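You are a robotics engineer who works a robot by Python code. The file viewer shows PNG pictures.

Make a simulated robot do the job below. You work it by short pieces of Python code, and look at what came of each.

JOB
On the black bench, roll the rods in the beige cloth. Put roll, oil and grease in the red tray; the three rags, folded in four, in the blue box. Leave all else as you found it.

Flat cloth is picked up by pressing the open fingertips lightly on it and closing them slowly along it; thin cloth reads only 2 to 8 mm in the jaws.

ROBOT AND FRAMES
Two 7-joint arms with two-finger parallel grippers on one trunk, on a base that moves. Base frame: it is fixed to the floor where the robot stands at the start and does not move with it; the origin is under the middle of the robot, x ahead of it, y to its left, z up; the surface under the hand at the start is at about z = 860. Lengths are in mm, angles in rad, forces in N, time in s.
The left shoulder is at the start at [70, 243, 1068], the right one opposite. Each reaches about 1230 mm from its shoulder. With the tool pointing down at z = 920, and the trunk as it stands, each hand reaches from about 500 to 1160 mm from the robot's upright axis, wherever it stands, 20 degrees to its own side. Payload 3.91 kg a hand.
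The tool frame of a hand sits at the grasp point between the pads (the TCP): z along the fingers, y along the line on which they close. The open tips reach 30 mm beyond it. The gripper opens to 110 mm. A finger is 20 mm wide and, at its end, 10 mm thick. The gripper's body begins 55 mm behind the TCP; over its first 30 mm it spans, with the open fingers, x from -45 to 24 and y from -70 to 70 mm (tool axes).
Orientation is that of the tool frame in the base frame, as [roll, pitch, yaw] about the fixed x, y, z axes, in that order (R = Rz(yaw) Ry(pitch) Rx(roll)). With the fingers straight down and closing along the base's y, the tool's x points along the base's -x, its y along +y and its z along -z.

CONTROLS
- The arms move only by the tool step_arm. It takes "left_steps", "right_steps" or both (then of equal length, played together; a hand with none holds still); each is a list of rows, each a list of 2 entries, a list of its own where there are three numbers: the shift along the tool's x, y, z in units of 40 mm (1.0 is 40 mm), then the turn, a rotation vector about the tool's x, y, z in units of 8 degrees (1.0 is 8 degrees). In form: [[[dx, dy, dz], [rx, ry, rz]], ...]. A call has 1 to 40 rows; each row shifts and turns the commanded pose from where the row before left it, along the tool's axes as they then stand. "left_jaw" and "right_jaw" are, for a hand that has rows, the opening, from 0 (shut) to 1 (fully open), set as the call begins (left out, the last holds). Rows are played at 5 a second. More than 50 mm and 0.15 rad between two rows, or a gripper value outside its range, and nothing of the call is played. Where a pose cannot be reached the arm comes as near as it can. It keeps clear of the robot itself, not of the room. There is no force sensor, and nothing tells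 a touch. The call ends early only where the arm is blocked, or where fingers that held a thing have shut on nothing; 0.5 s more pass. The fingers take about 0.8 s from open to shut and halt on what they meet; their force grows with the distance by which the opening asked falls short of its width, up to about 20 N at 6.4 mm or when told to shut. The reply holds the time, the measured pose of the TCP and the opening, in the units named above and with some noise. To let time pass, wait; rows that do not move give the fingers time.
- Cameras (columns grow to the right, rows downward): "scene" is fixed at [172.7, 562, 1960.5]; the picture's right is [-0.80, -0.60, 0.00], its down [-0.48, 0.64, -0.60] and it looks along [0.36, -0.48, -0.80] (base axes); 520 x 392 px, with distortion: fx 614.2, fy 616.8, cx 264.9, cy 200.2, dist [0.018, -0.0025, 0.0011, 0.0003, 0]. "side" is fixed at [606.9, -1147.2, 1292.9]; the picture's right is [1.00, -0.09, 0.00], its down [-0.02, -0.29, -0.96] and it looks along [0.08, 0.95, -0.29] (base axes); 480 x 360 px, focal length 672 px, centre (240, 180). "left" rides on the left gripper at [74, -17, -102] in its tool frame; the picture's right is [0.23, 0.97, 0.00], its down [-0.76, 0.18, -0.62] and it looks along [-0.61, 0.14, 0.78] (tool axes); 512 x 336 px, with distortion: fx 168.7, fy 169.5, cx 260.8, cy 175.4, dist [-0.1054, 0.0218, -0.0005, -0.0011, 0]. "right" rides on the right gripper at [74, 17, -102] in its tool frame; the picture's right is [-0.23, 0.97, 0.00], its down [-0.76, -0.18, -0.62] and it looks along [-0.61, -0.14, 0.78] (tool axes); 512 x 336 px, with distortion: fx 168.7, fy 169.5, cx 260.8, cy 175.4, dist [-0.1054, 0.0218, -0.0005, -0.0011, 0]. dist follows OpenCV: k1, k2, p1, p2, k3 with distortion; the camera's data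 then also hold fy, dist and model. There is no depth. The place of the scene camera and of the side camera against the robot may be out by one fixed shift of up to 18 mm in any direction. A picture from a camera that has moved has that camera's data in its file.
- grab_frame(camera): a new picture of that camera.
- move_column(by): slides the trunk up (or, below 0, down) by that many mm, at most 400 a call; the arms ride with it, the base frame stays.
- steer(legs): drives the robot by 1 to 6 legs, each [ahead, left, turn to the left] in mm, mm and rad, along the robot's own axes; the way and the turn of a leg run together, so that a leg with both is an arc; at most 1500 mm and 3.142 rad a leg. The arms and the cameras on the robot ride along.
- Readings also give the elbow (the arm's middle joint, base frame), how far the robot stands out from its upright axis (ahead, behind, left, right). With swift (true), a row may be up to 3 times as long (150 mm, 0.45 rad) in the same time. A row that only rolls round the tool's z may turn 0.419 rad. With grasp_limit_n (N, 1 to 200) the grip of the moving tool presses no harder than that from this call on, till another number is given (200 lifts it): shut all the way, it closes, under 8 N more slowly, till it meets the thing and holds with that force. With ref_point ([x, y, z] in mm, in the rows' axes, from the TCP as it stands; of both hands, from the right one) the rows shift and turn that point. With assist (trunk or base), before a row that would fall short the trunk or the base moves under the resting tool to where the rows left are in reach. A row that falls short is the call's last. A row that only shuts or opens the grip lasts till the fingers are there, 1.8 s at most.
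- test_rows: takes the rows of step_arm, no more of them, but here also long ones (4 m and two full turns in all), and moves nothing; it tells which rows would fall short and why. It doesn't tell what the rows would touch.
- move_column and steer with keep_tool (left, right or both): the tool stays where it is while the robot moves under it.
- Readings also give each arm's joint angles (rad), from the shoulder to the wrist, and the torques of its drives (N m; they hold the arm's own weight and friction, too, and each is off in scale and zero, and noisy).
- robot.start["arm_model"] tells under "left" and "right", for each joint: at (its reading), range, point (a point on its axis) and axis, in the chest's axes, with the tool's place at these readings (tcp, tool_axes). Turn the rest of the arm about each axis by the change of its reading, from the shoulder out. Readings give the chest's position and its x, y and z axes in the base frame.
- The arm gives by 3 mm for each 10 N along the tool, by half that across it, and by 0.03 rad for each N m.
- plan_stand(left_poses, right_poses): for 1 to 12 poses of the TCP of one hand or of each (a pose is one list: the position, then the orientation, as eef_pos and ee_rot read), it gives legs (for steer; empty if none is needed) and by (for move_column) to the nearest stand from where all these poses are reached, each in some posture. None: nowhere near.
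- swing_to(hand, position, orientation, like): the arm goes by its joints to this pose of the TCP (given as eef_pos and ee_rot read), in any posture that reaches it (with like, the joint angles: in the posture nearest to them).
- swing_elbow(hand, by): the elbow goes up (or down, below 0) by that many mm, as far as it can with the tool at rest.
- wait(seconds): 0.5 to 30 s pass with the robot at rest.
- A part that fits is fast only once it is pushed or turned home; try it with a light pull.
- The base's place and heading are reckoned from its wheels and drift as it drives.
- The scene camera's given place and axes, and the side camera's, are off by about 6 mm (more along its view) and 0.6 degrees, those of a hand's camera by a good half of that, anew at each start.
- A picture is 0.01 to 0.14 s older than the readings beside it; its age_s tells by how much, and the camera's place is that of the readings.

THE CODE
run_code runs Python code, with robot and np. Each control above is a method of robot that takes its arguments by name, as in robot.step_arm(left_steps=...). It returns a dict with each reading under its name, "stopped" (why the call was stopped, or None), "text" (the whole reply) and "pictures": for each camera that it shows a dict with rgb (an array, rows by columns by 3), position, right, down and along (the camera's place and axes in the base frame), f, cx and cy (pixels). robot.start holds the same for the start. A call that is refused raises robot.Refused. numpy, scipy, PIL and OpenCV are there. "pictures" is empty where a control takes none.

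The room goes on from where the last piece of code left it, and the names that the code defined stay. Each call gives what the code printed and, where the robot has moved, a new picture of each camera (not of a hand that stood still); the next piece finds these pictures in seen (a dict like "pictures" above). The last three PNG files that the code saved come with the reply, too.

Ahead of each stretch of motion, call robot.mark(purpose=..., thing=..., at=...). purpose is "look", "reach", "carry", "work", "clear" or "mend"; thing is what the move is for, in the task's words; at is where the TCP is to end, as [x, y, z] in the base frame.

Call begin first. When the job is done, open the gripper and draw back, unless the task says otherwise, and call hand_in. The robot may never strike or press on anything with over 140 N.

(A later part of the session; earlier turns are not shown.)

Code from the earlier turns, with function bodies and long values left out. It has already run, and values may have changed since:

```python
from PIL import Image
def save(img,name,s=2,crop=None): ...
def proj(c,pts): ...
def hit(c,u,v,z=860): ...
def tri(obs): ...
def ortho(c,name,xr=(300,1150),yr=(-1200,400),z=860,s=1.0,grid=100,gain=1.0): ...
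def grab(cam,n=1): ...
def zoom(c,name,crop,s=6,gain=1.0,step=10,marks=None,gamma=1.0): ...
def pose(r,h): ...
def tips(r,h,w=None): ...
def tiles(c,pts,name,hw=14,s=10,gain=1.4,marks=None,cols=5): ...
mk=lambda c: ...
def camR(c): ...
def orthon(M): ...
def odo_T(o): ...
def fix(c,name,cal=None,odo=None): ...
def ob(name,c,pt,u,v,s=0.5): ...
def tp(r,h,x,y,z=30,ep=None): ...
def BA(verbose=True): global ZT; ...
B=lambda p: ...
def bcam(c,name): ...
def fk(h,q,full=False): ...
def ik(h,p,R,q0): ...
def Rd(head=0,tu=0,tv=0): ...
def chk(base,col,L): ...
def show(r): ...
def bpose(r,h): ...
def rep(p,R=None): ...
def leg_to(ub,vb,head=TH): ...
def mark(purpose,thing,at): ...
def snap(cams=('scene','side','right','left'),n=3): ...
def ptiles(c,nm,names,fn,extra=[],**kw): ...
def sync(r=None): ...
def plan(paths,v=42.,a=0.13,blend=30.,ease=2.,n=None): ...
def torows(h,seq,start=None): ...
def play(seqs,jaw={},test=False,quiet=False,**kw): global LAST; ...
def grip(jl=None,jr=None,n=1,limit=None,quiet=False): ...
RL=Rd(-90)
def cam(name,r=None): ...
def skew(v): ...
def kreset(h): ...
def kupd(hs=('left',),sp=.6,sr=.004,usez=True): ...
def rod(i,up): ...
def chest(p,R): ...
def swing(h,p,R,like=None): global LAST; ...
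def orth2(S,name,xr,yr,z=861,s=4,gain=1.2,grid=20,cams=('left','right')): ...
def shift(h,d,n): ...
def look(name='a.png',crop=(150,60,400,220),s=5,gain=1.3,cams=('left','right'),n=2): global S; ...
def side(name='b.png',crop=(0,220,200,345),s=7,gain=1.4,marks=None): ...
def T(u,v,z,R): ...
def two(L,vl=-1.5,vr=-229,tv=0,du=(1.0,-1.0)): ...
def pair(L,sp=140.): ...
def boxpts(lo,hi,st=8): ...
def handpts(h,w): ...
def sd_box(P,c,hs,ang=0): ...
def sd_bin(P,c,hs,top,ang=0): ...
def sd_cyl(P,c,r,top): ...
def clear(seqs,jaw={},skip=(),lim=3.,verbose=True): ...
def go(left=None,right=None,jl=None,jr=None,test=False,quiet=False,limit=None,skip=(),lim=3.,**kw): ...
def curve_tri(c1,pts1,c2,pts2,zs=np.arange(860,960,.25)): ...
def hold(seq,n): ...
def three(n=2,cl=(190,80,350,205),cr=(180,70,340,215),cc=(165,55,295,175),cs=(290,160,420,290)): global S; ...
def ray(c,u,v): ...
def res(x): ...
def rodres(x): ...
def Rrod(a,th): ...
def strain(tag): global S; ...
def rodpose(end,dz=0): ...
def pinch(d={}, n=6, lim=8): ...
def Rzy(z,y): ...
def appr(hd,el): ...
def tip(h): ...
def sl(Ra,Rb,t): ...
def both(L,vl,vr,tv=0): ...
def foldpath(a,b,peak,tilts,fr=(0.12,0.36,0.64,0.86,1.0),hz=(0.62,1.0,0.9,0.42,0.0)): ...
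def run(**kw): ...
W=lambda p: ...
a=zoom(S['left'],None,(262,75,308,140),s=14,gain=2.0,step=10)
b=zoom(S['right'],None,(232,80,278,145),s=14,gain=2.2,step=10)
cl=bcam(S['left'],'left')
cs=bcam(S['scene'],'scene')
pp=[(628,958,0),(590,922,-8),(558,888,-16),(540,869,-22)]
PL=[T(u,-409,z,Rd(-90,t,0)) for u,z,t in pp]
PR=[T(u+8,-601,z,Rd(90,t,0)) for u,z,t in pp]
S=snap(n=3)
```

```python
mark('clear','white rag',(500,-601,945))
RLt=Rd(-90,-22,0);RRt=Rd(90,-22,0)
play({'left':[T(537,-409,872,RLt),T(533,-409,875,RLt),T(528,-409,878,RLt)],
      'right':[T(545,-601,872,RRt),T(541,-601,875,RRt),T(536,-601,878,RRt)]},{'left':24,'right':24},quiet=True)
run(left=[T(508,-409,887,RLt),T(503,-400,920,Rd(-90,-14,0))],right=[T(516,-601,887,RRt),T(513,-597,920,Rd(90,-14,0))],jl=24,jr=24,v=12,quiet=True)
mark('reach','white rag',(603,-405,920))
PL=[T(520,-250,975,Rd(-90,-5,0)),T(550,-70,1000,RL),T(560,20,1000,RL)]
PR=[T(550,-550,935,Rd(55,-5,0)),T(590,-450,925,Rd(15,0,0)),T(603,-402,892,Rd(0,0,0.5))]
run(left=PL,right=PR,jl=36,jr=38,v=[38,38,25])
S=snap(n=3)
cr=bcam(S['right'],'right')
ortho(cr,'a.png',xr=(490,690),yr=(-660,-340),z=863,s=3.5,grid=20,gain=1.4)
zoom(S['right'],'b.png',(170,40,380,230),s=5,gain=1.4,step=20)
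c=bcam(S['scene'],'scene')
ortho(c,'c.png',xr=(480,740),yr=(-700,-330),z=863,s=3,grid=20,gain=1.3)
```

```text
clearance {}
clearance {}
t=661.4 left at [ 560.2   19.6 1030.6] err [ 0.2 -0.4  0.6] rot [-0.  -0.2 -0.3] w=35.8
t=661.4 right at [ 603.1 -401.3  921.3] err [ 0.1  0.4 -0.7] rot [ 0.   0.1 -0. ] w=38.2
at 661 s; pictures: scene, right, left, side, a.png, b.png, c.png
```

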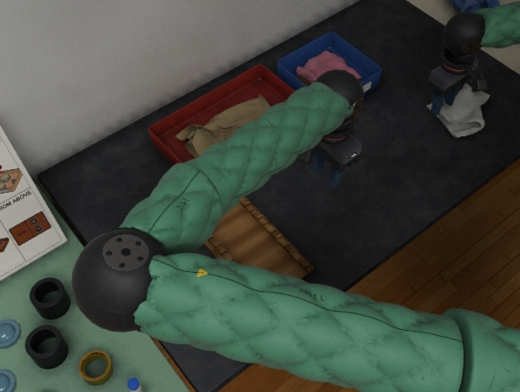

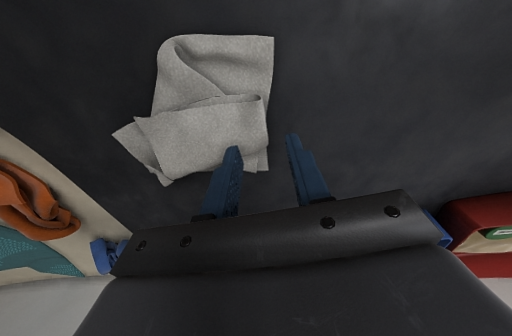

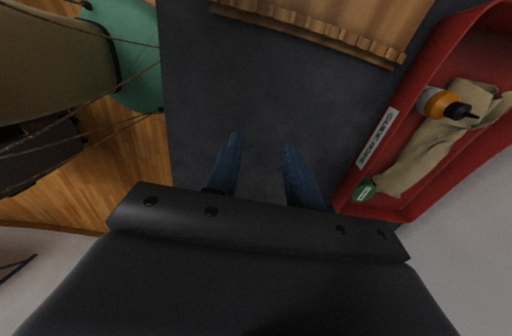

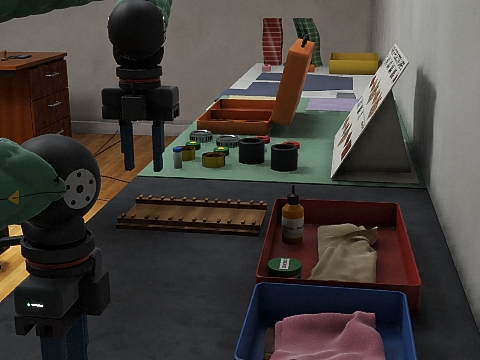

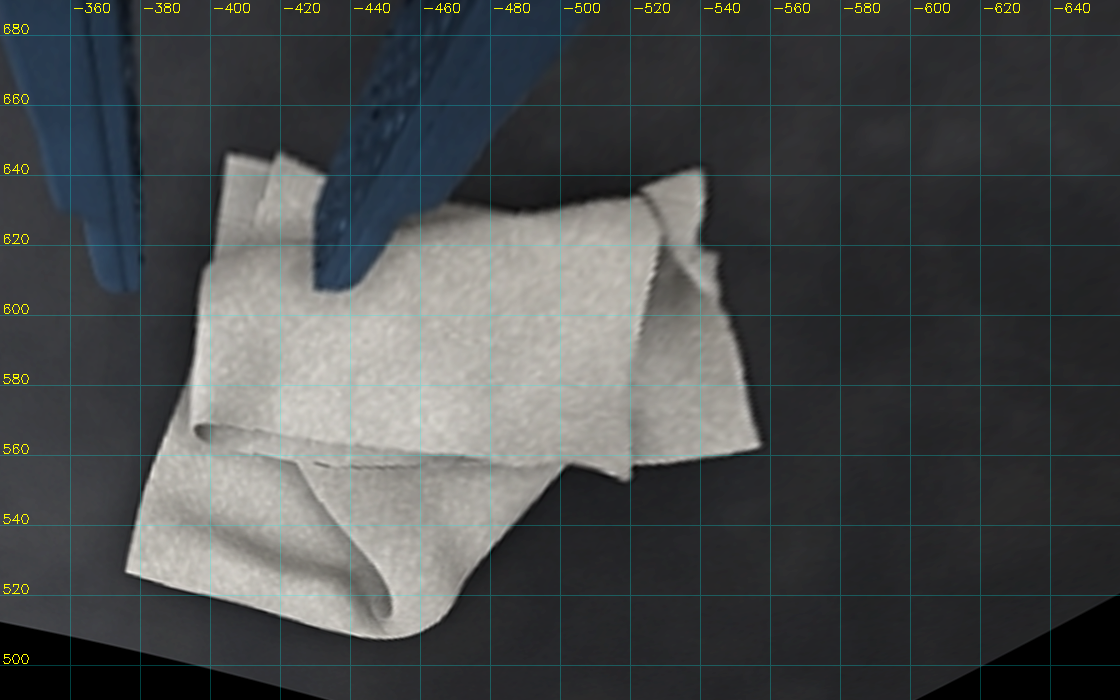

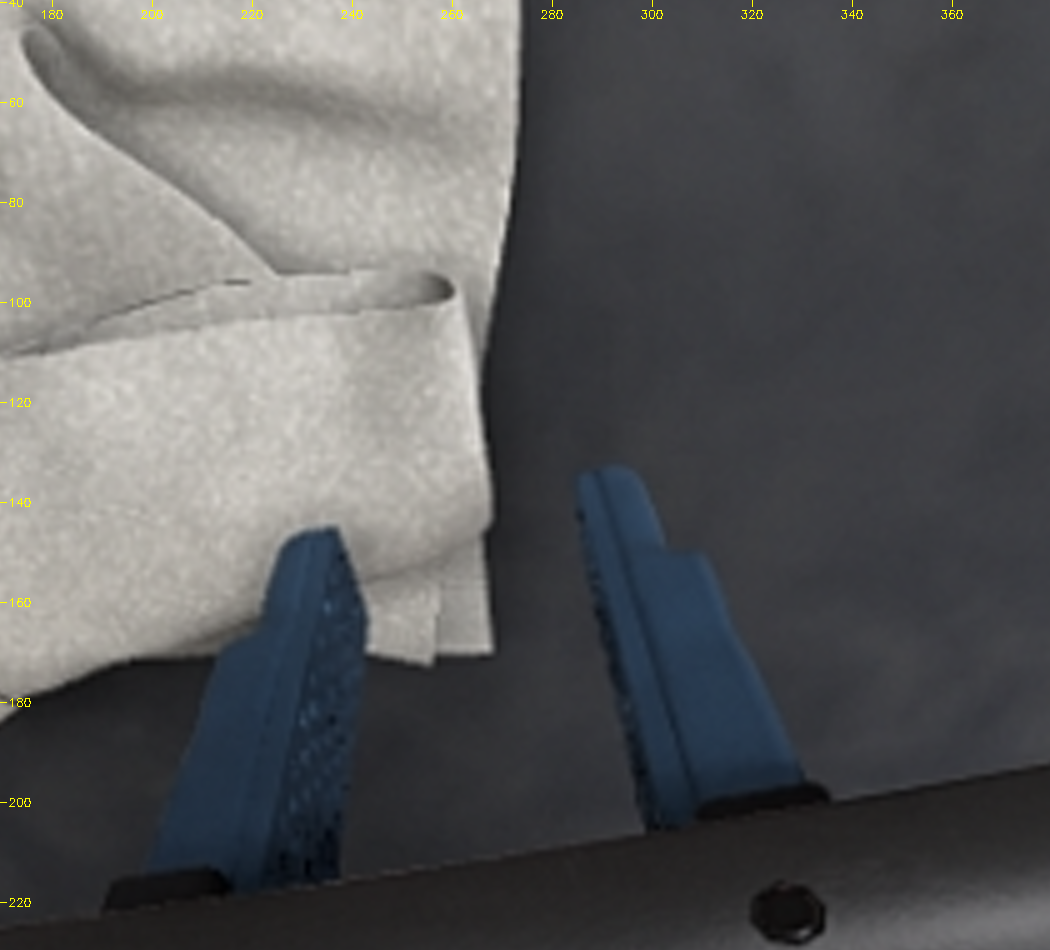

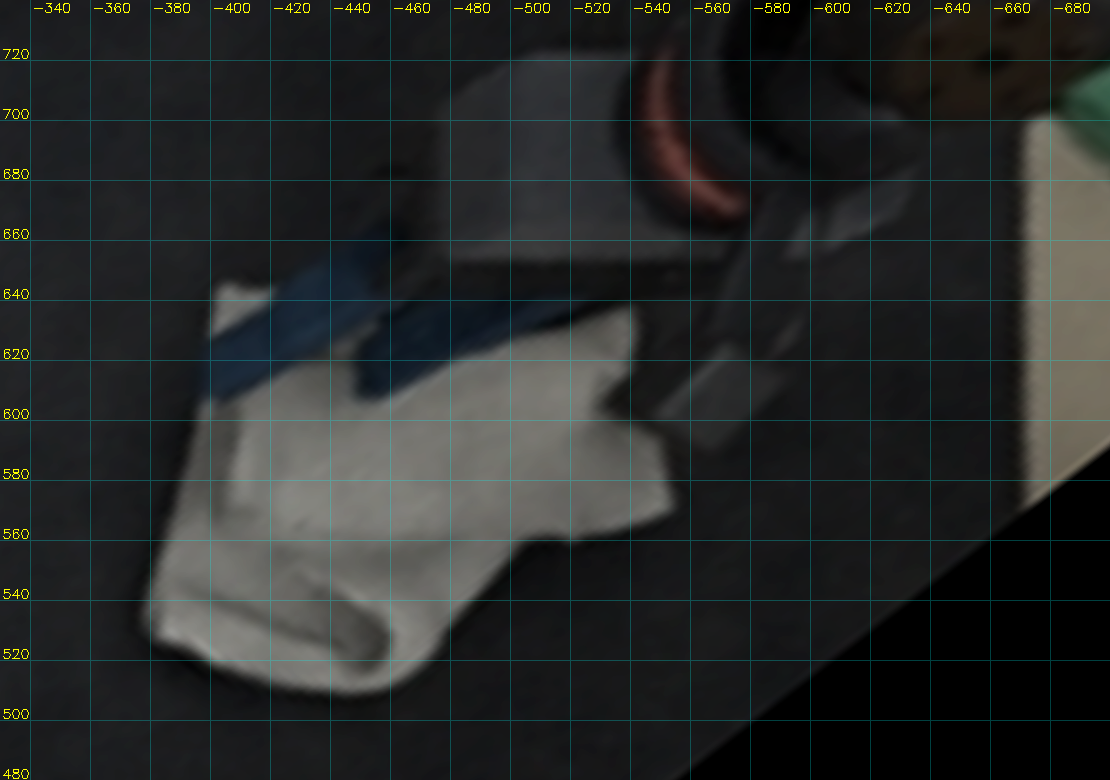

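```python
S=snap(n=5)
zoom(S['right'],'a.png',(100,25,290,195),s=6,gain=1.35,step=20,gamma=1.6)
zoom(S['scene'],'b.png',(420,75,500,145),s=13,gain=1.6,step=10,gamma=1.3)
cr=bcam(S['right'],'right');cs=bcam(S['scene'],'scene')
for p in [(260,97),(262,110),(268,144),(250,94),(273,37),(268,170),(256,172),(133,117),(111,134),(165,185)]:
    print(p,hit(cr,*p,863).round(),hit(cr,*p,872).round())
```

```text
(260, 97) [ 567. -396.  863.] [ 565. -395.  872.]
(262, 110) [ 579. -396.  863.] [ 576. -396.  872.]
(268, 144) [ 614. -398.  863.] [ 609. -397.  872.]
(250, 94) [ 563. -403.  863.] [ 561. -402.  872.]
(273, 37) [ 527. -376.  863.] [ 527. -377.  872.]
(268, 170) [ 646. -405.  863.] [ 639. -404.  872.]
(256, 172) [ 646. -419.  863.] [ 639. -417.  872.]
(133, 117) [ 553. -520.  863.] [ 552. -512.  872.]
(111, 134) [ 562. -557.  863.] [ 560. -547.  872.]
(165, 185) [ 640. -538.  863.] [ 634. -529.  872.]
at 661 s; pictures: a.png, b.png
```

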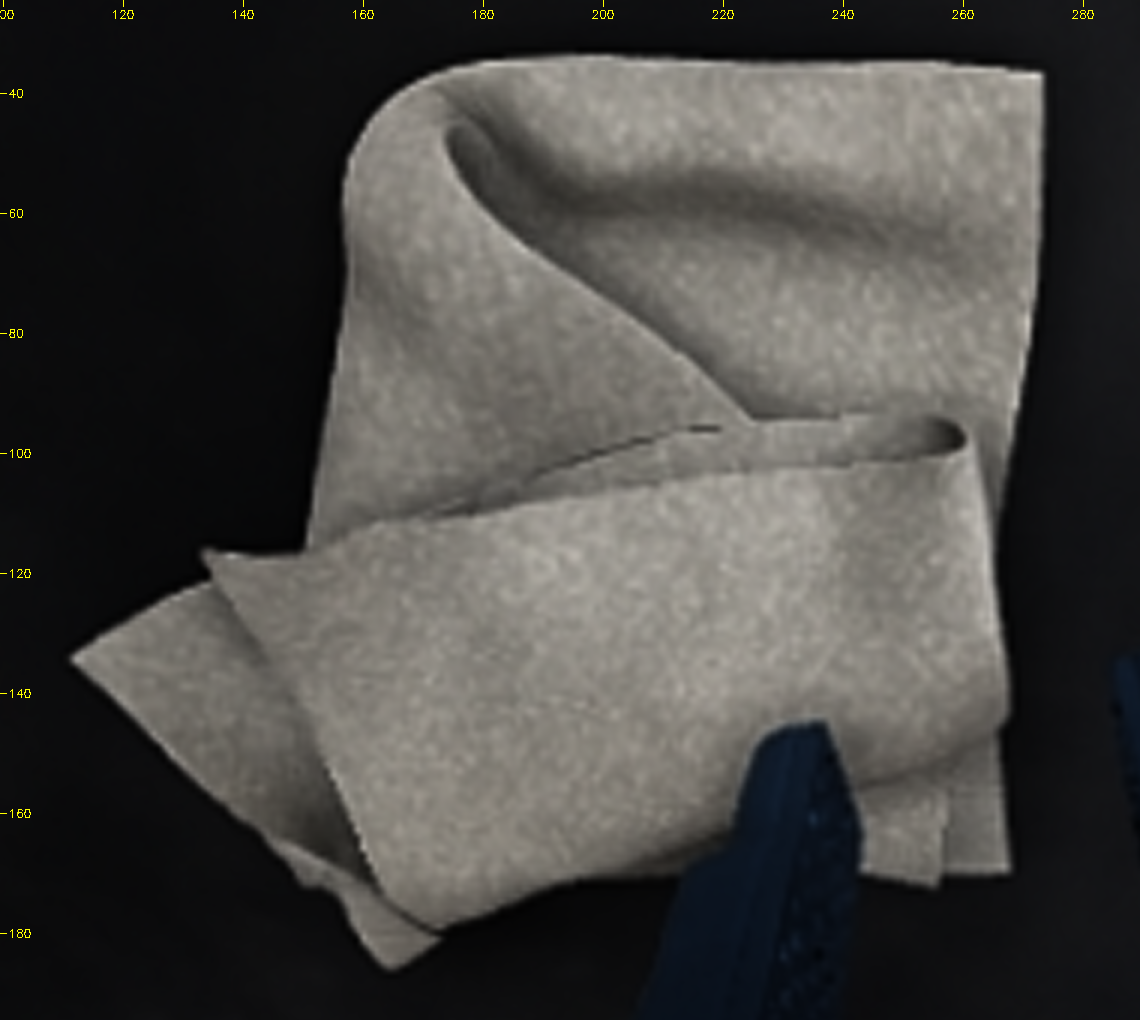

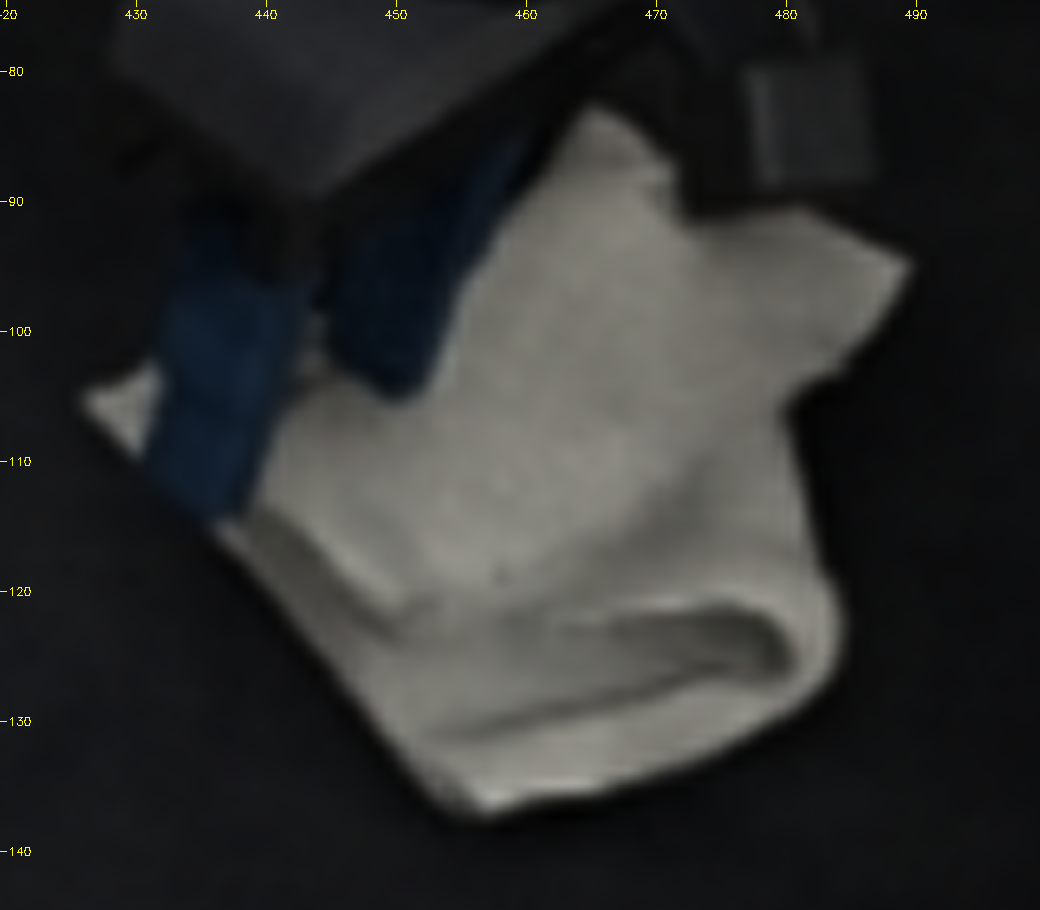

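```python
mark('mend','white rag',(571,-415,896))
Rm=Rd(-2,0,-2.5)
run(right=[T(575,-404,886,Rm),T(571,-404.5,876,Rm),T(571,-404.5,865.2,Rm)],v=[18,12,6],jr=30)
S=snap(('right',),n=2)
zoom(S['right'],'a.png',(190,80,340,210),s=5,gain=1.35,step=20,gamma=1.5)
play({'right':hold(shift('right',(-0.4,-11,0),4),2)},{'right':0},grasp_limit_n=12)
S=snap(('right',),n=2)
zoom(S['right'],'b.png',(190,80,340,210),s=5,gain=1.35,step=20,gamma=1.5)
```

```text
clearance {}
t=662.9 right at [ 571.1 -405.4  896.6] err [0.1 0.4 1.4] rot [-0.2 -0.1  0.2] w=30.2
t=664.5 right at [ 570.8 -416.6  895.7] err [0.2 0.2 0.5] rot [-0.3 -0.1 -0.1] w=2.5
at 664 s; pictures: scene, right, side, a.png, b.png
```

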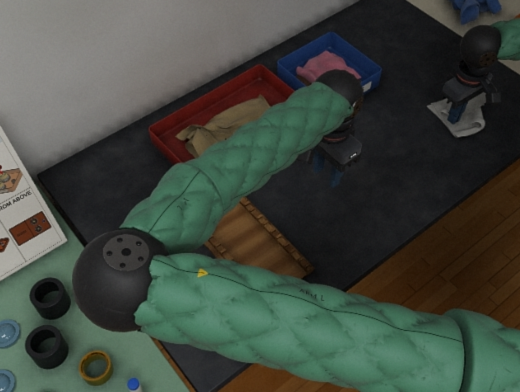

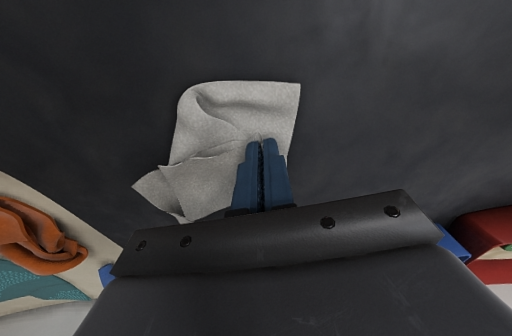

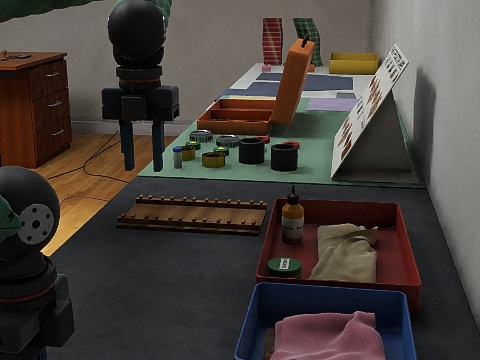

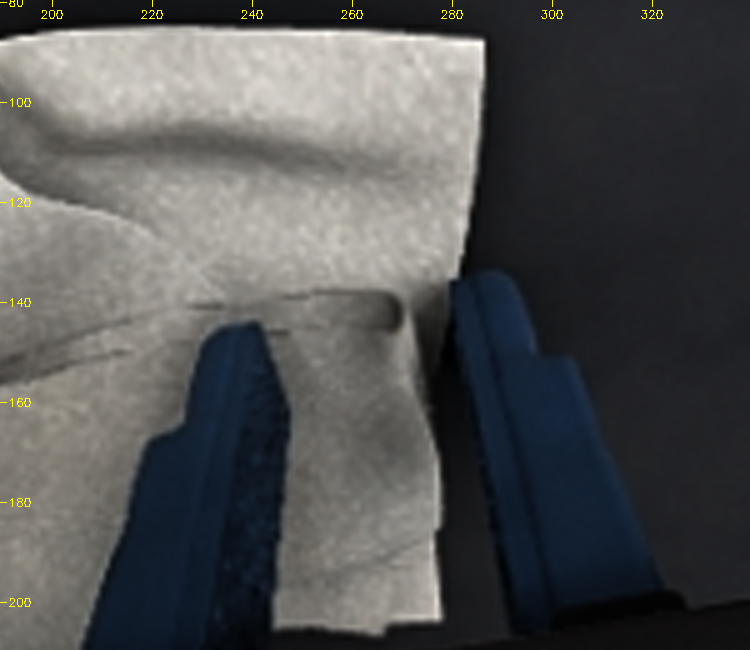

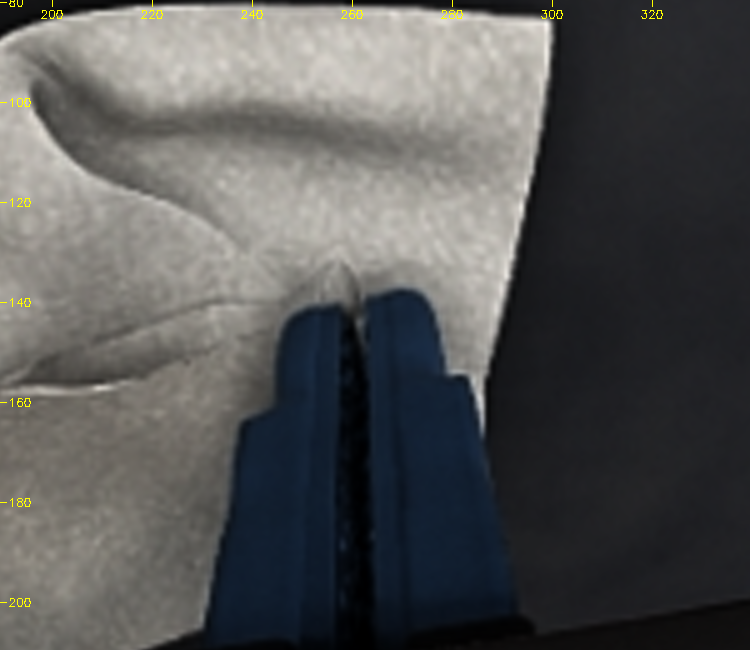

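```python
mark('mend','white rag',(530,-610,945))
run(right=[T(568,-432,915,Rd(8,0,0)),T(552,-510,945,Rd(45,0,0)),T(532,-585,935,Rd(80,-3,0)),T(525,-610,915,Rd(90,-5,0))],jr=0,v=18,limit=12)
S=snap(n=3)
zoom(S['right'],'a.png',(160,70,360,220),s=5,gain=1.5,step=20,gamma=1.3)
zoom(S['scene'],'b.png',(410,50,520,150),s=10,gain=1.6,step=10,gamma=1.3)
```

```text
clearance {}
t=668.2 right at [ 522.1 -609.7  943.9] err [-0.3  0.3 -1. ] rot [-0.3  0.1  0.1] w=2.8
at 668 s; pictures: scene, right, side, a.png, b.png
```

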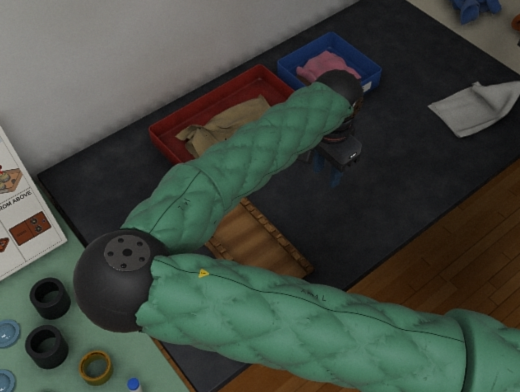

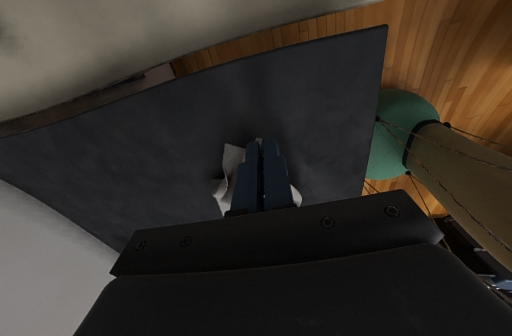

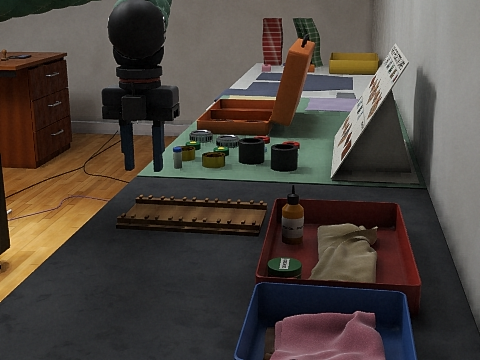

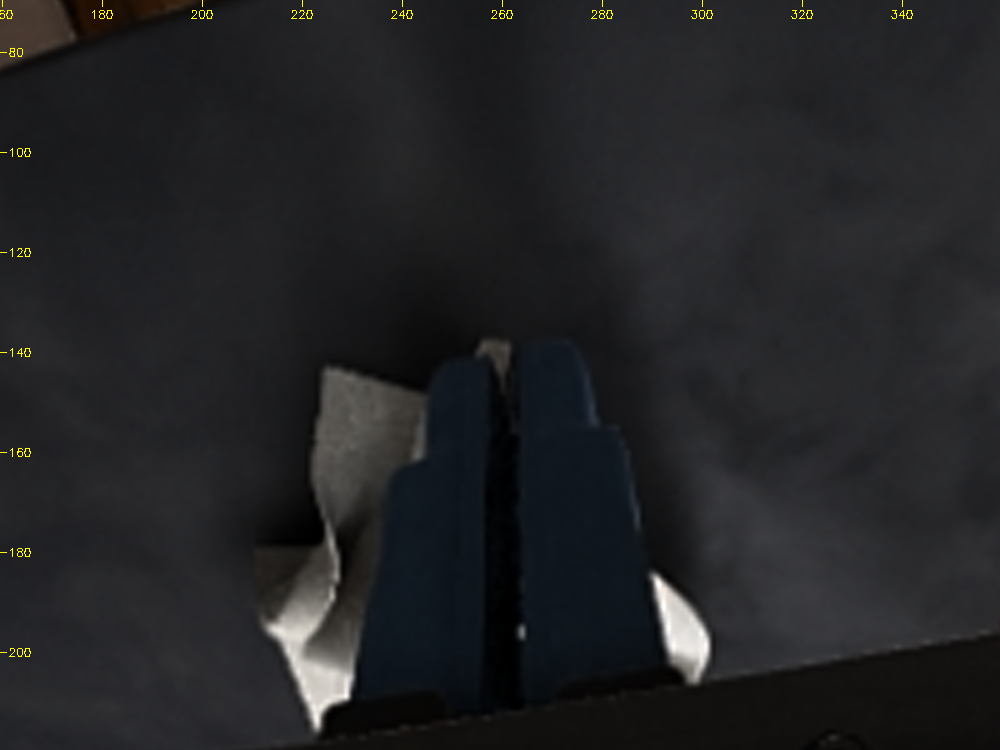

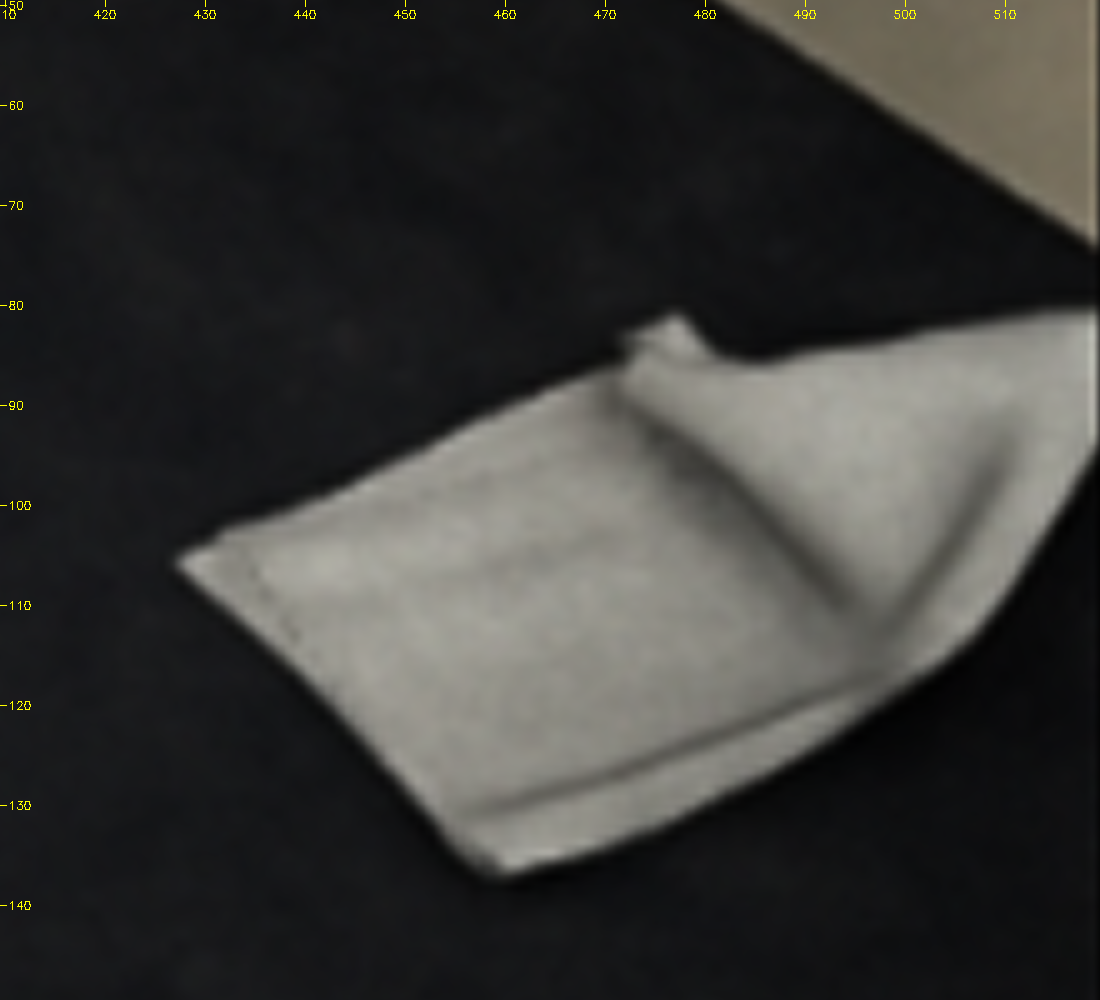

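```python
run(right=[T(500,-620,915,Rd(84,-8,0)),T(478,-624,895,Rd(79,-12,0)),T(468,-626,874,Rd(77,-15,0))],jr=0,v=14,limit=12)
S=snap(n=3)
zoom(S['right'],'a.png',(130,70,330,220),s=5,gain=1.5,step=20,gamma=1.3)
zoom(S['scene'],'b.png',(410,50,520,150),s=10,gain=1.6,step=10,gamma=1.3)
```

```text
clearance {}
t=670.3 right at [ 459.5 -625.8  902.2] err [-0.8  0.2 -0.8] rot [ 0.2  0.  -0.2] w=2.8
at 670 s; pictures: scene, right, side, a.png, b.png
```

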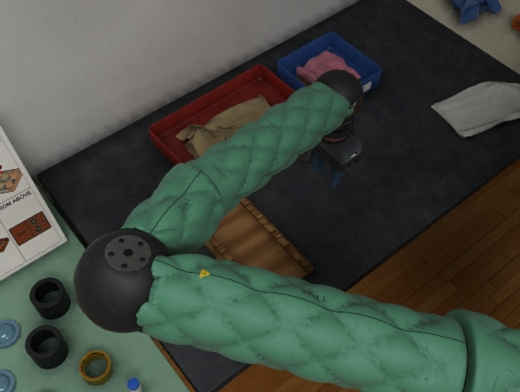

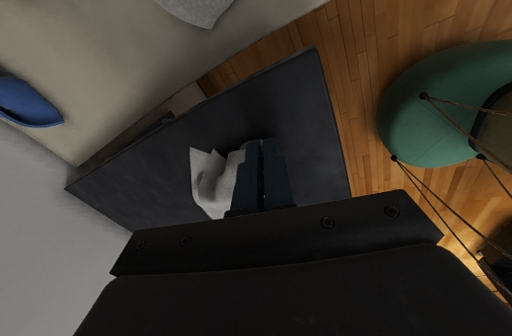

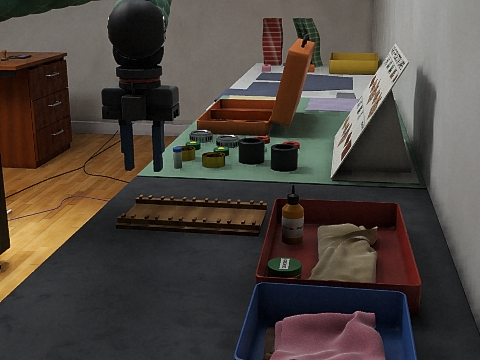

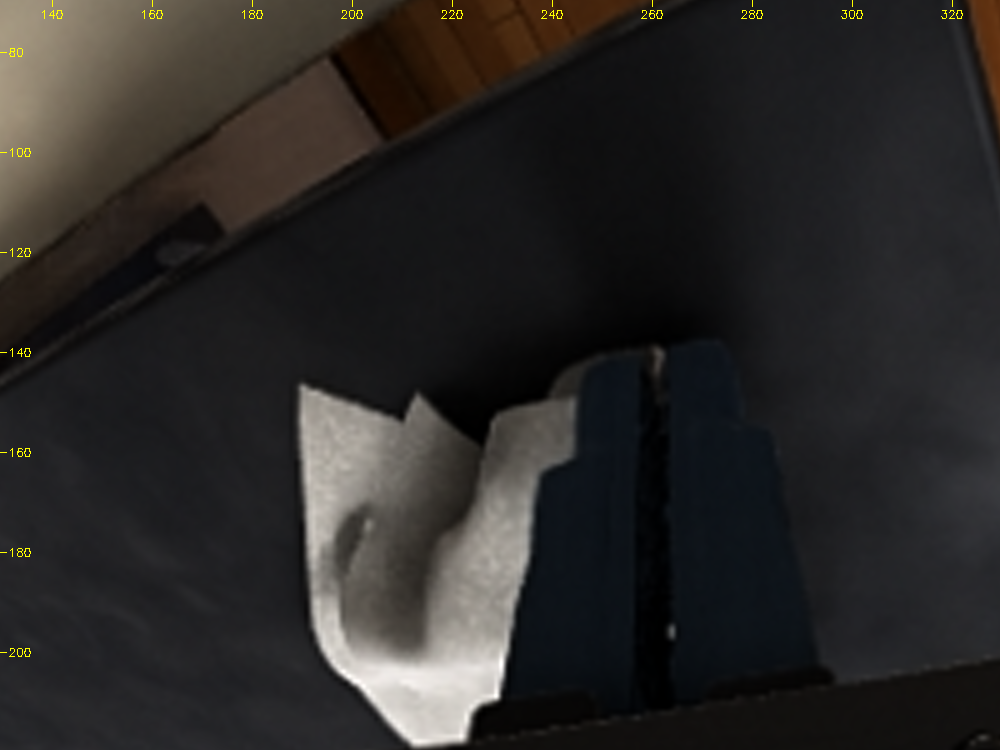

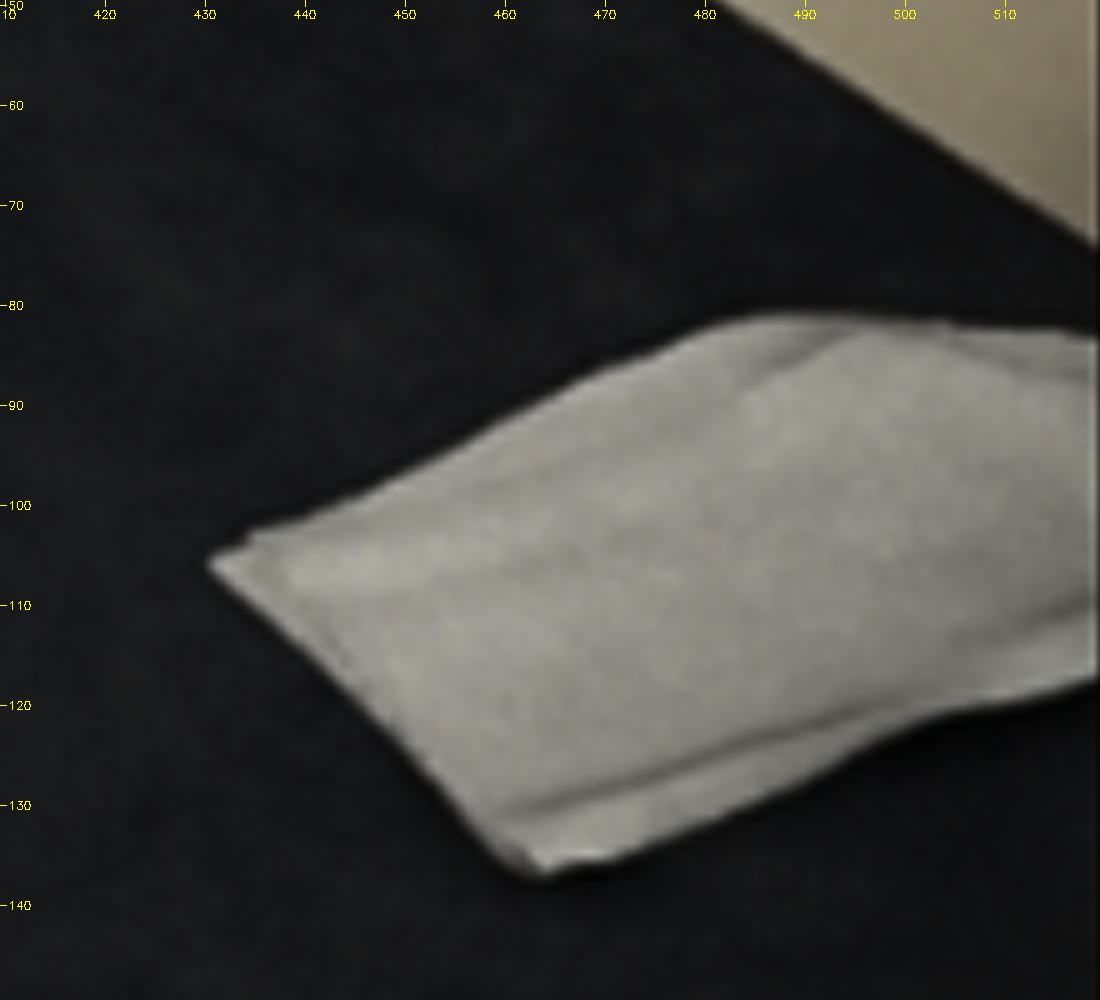

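```python
c=bcam(S['scene'],'scene')
for p in [(462,137),(470,136),(480,132),(490,127),(500,121.5),(519,117)]: print(p,hit(c,*p,866).round())
mark('mend','white rag',(528,-415,892))
RLs=Rd(-104,-1,0)
run(left=[T(545,-200,985,Rd(-95,0,0)),T(533,-390,935,Rd(-102,0,0)),T(530,-417,888,RLs)],jl=38,v=[42,38,22])
S=snap(n=3)
cl=bcam(S['left'],'left')
ortho(cl,'a.png',xr=(470,670),yr=(-520,-350),z=868,s=5,grid=10,gain=1.3)
```

```text
(462, 137) [ 519. -389.  866.]
(470, 136) [ 509. -407.  866.]
(480, 132) [ 503. -435.  866.]
(490, 127) [ 498. -466.  866.]
(500, 121.5) [ 495. -499.  866.]
(519, 117) [ 476. -546.  866.]
clearance {}
t=673.7 left at [ 529.2 -417.5  918.4] err [-0.2 -0.5  0.4] rot [ 0.2 -0.2  0.1] w=38.8
at 674 s; pictures: scene, left, side, a.png
```

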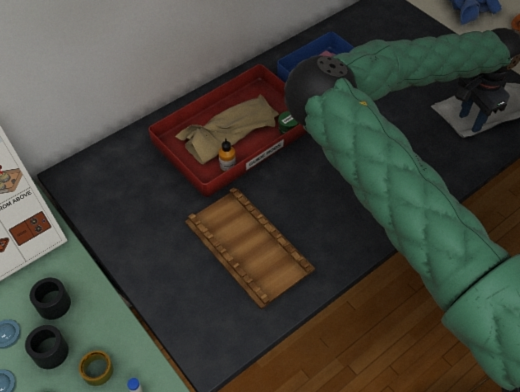

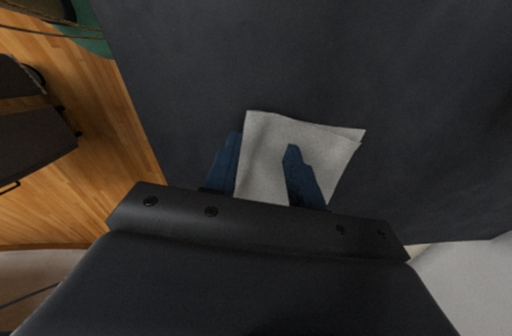

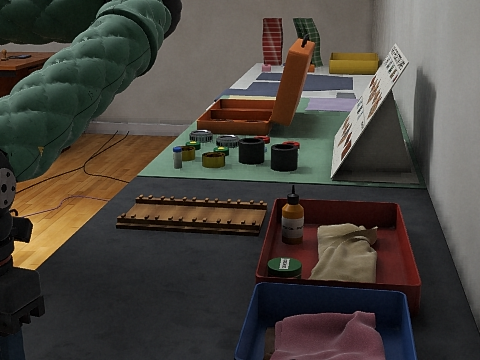

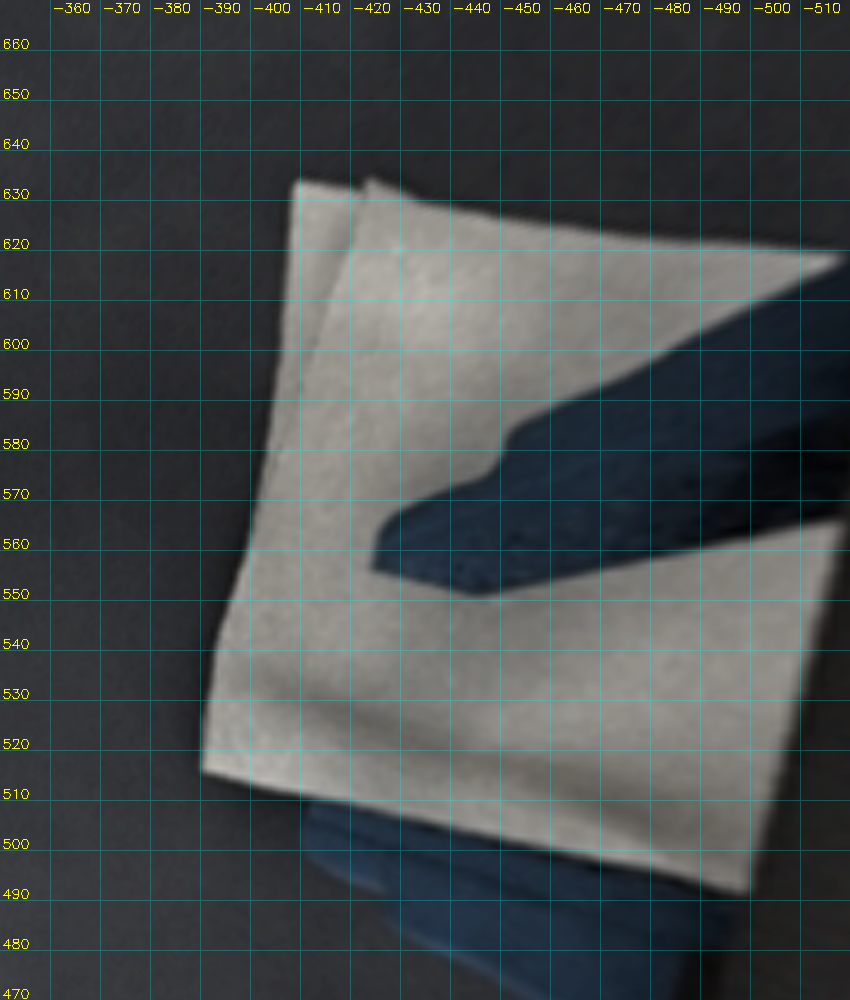

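```python
RLs=Rd(-103,-1,0)
go(left=[T(523,-411,874,RLs),T(522,-410.5,860.5,RLs)],v=[12,6],jl=32)
play({'left':hold(shift('left',(11.5,-2.7,0),4),2)},{'left':0},grasp_limit_n=12)
PL=[T(540,-412,905,Rd(-100,0,0)),T(570,-400,955,Rd(-95,0,0)),T(600,-385,995,Rd(-90,0,0))]
PR=[T(490,-628,905,Rd(80,-8,0)),T(545,-625,955,Rd(85,-3,0)),T(600,-615,995,Rd(90,0,0))]
run(left=PL,right=PR,jl=0,jr=0,v=18,limit=12)
look('a.png',crop=(190,70,350,210),s=4.2,gain=1.5)
S=snap(('scene','side'),n=3)
zoom(S['scene'],'b.png',(400,20,520,150),s=8,gain=1.5,step=10)
```

```text
clearance {}
t=675.1 left at [ 521.6 -410.7  891.9] err [ 0.1 -0.2  1.4] rot [ 0.3 -0.1 -0.3] w=31.8
t=676.7 left at [ 533.6 -413.7  892.1] err [ 0.7 -0.5  1.6] rot [ 0.1 -0.2  0. ] w=3.8
clearance {}
t=679.9 left at [ 599.3 -385.2 1025.8] err [-0.7 -0.2  0.8] rot [ 0.1 -0.3 -0.1] w=2.8
t=679.9 right at [ 599.9 -614.4 1024.7] err [-0.1  0.6 -0.3] rot [-0.1 -0.3 -0.2] w=2.8
at 681 s; pictures: scene, right, left, side, a.png, b.png
```

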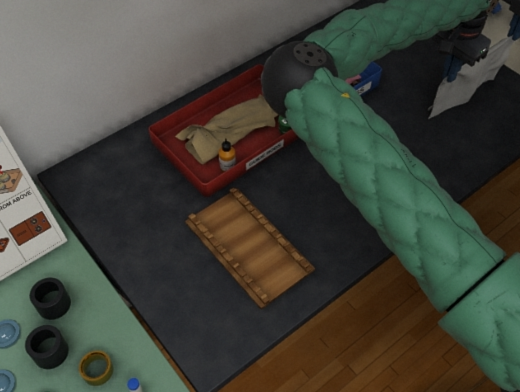

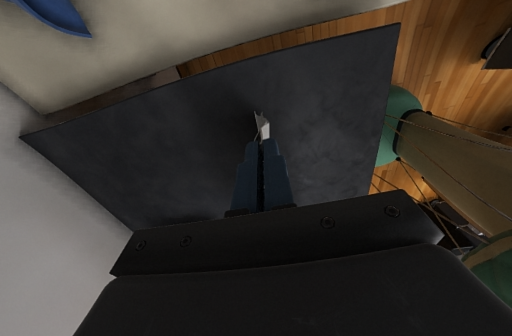

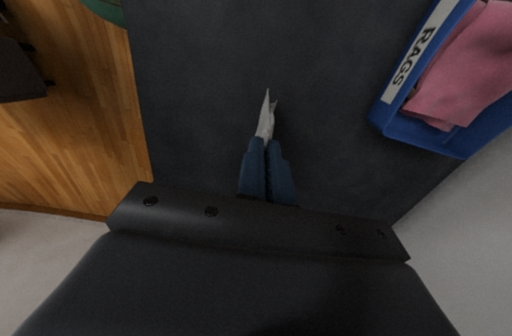

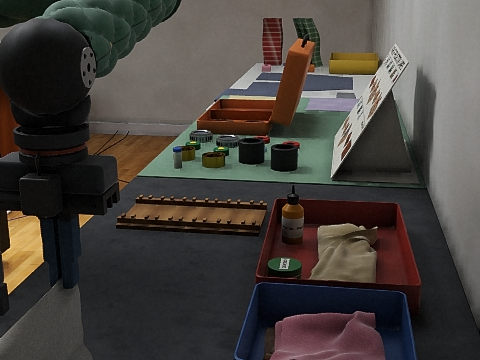

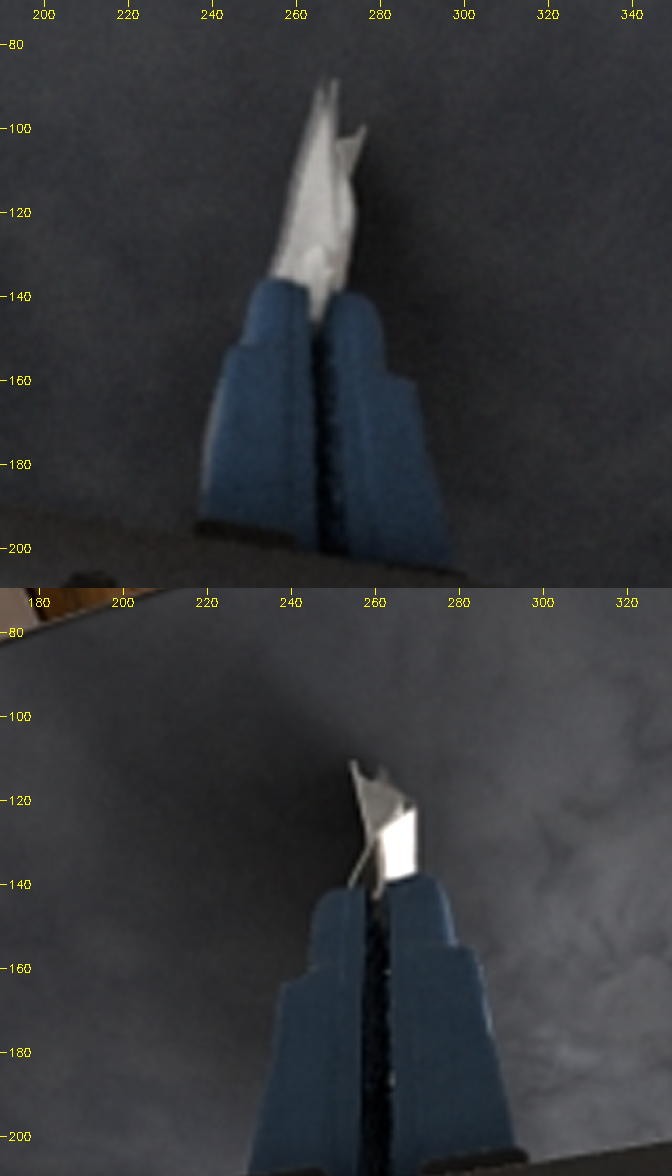

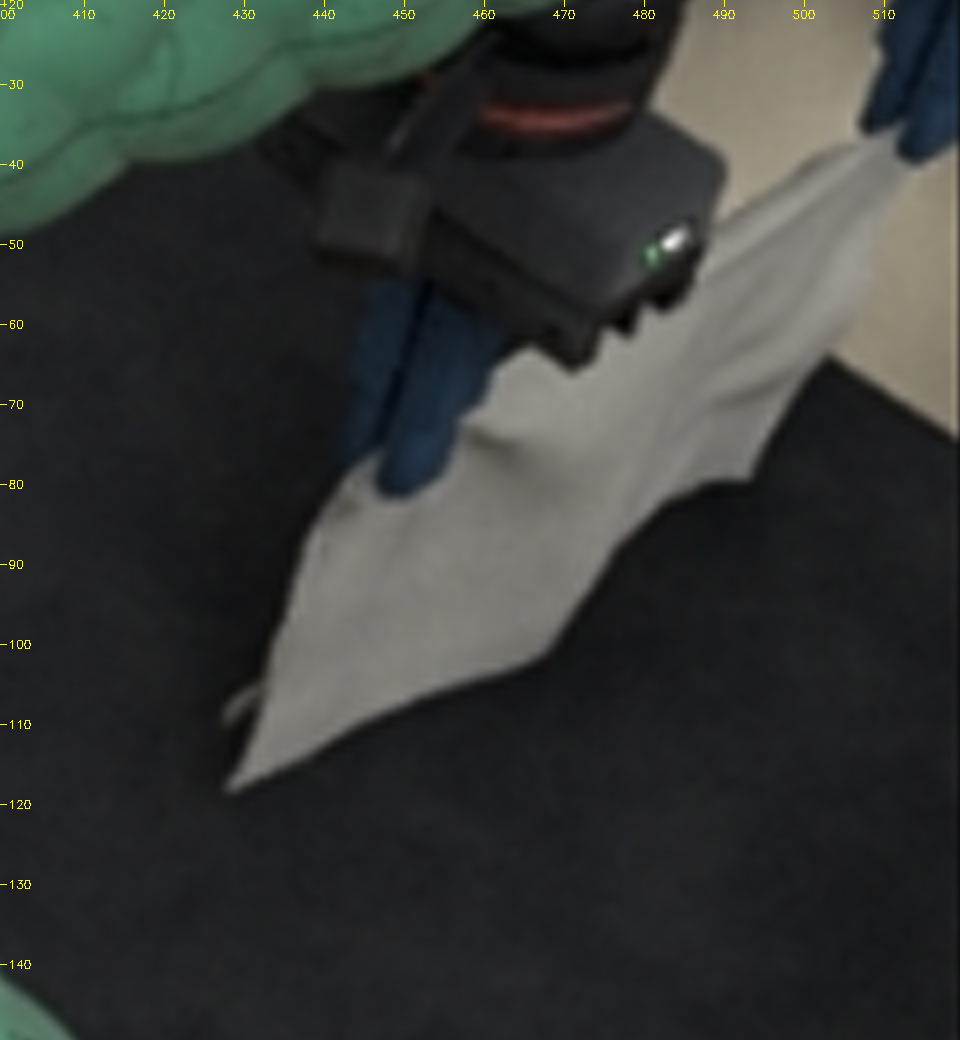

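```python
S=snap(n=4)
cl=bcam(S['left'],'left');cr=bcam(S['right'],'right');cs=bcam(S['scene'],'scene')
print(tri([(cs,428,118.5),(cl,268,89)]),tri([(cs,427.5,109.5),(cl,276.5,100)]))
print(tri([(cs,493.3,79.3),(cr,255,111)]),tri([(cs,493.3,79.3),(cr,262,113)]))
def hitu(c,x,y,u):
    a=hit(c,x,y,860);b=hit(c,x,y,1000);t=(u-a[0])/(b[0]-a[0]);return a+t*(b-a)
for p in [(428,118.5),(467,101),(485,80),(493.3,79.3),(507,58),(465,63),(490,47),(505,37)]: print(p,hitu(cs,*p,600).round())
a=zoom(S['right'],None,(240,100,285,150),s=14,gain=2.2,step=10)
Image.fromarray(a).save('a.png')
zoom(S['scene'],'b.png',(460,30,520,110),s=13,gain=1.6,step=10,gamma=1.4)
```

```text
(array([ 601.3, -357.3,  882.1]), [0.015491966514409417, 0.015491966514303386]) (array([ 614.4, -365.2,  896.8]), [0.022087701165988828, 0.022087701165781768])
(array([ 608. , -608.9,  859.5]), [5.689008481311294, 5.689008481311361]) (array([ 601.5, -603.8,  864.3]), [1.8791007468890315, 1.8791007468888088])
(428, 118.5) [ 600. -355.  885.]
(467, 101) [ 600. -511.  845.]
(485, 80) [ 600. -562.  886.]
(493.3, 79.3) [ 600. -605.  864.]
(507, 58) [ 600. -632.  919.]
(465, 63) [ 600. -437. 1010.]
(490, 47) [ 600. -524. 1010.]
(505, 37) [ 600. -578. 1011.]
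at 681 s; pictures: a.png, b.png
```

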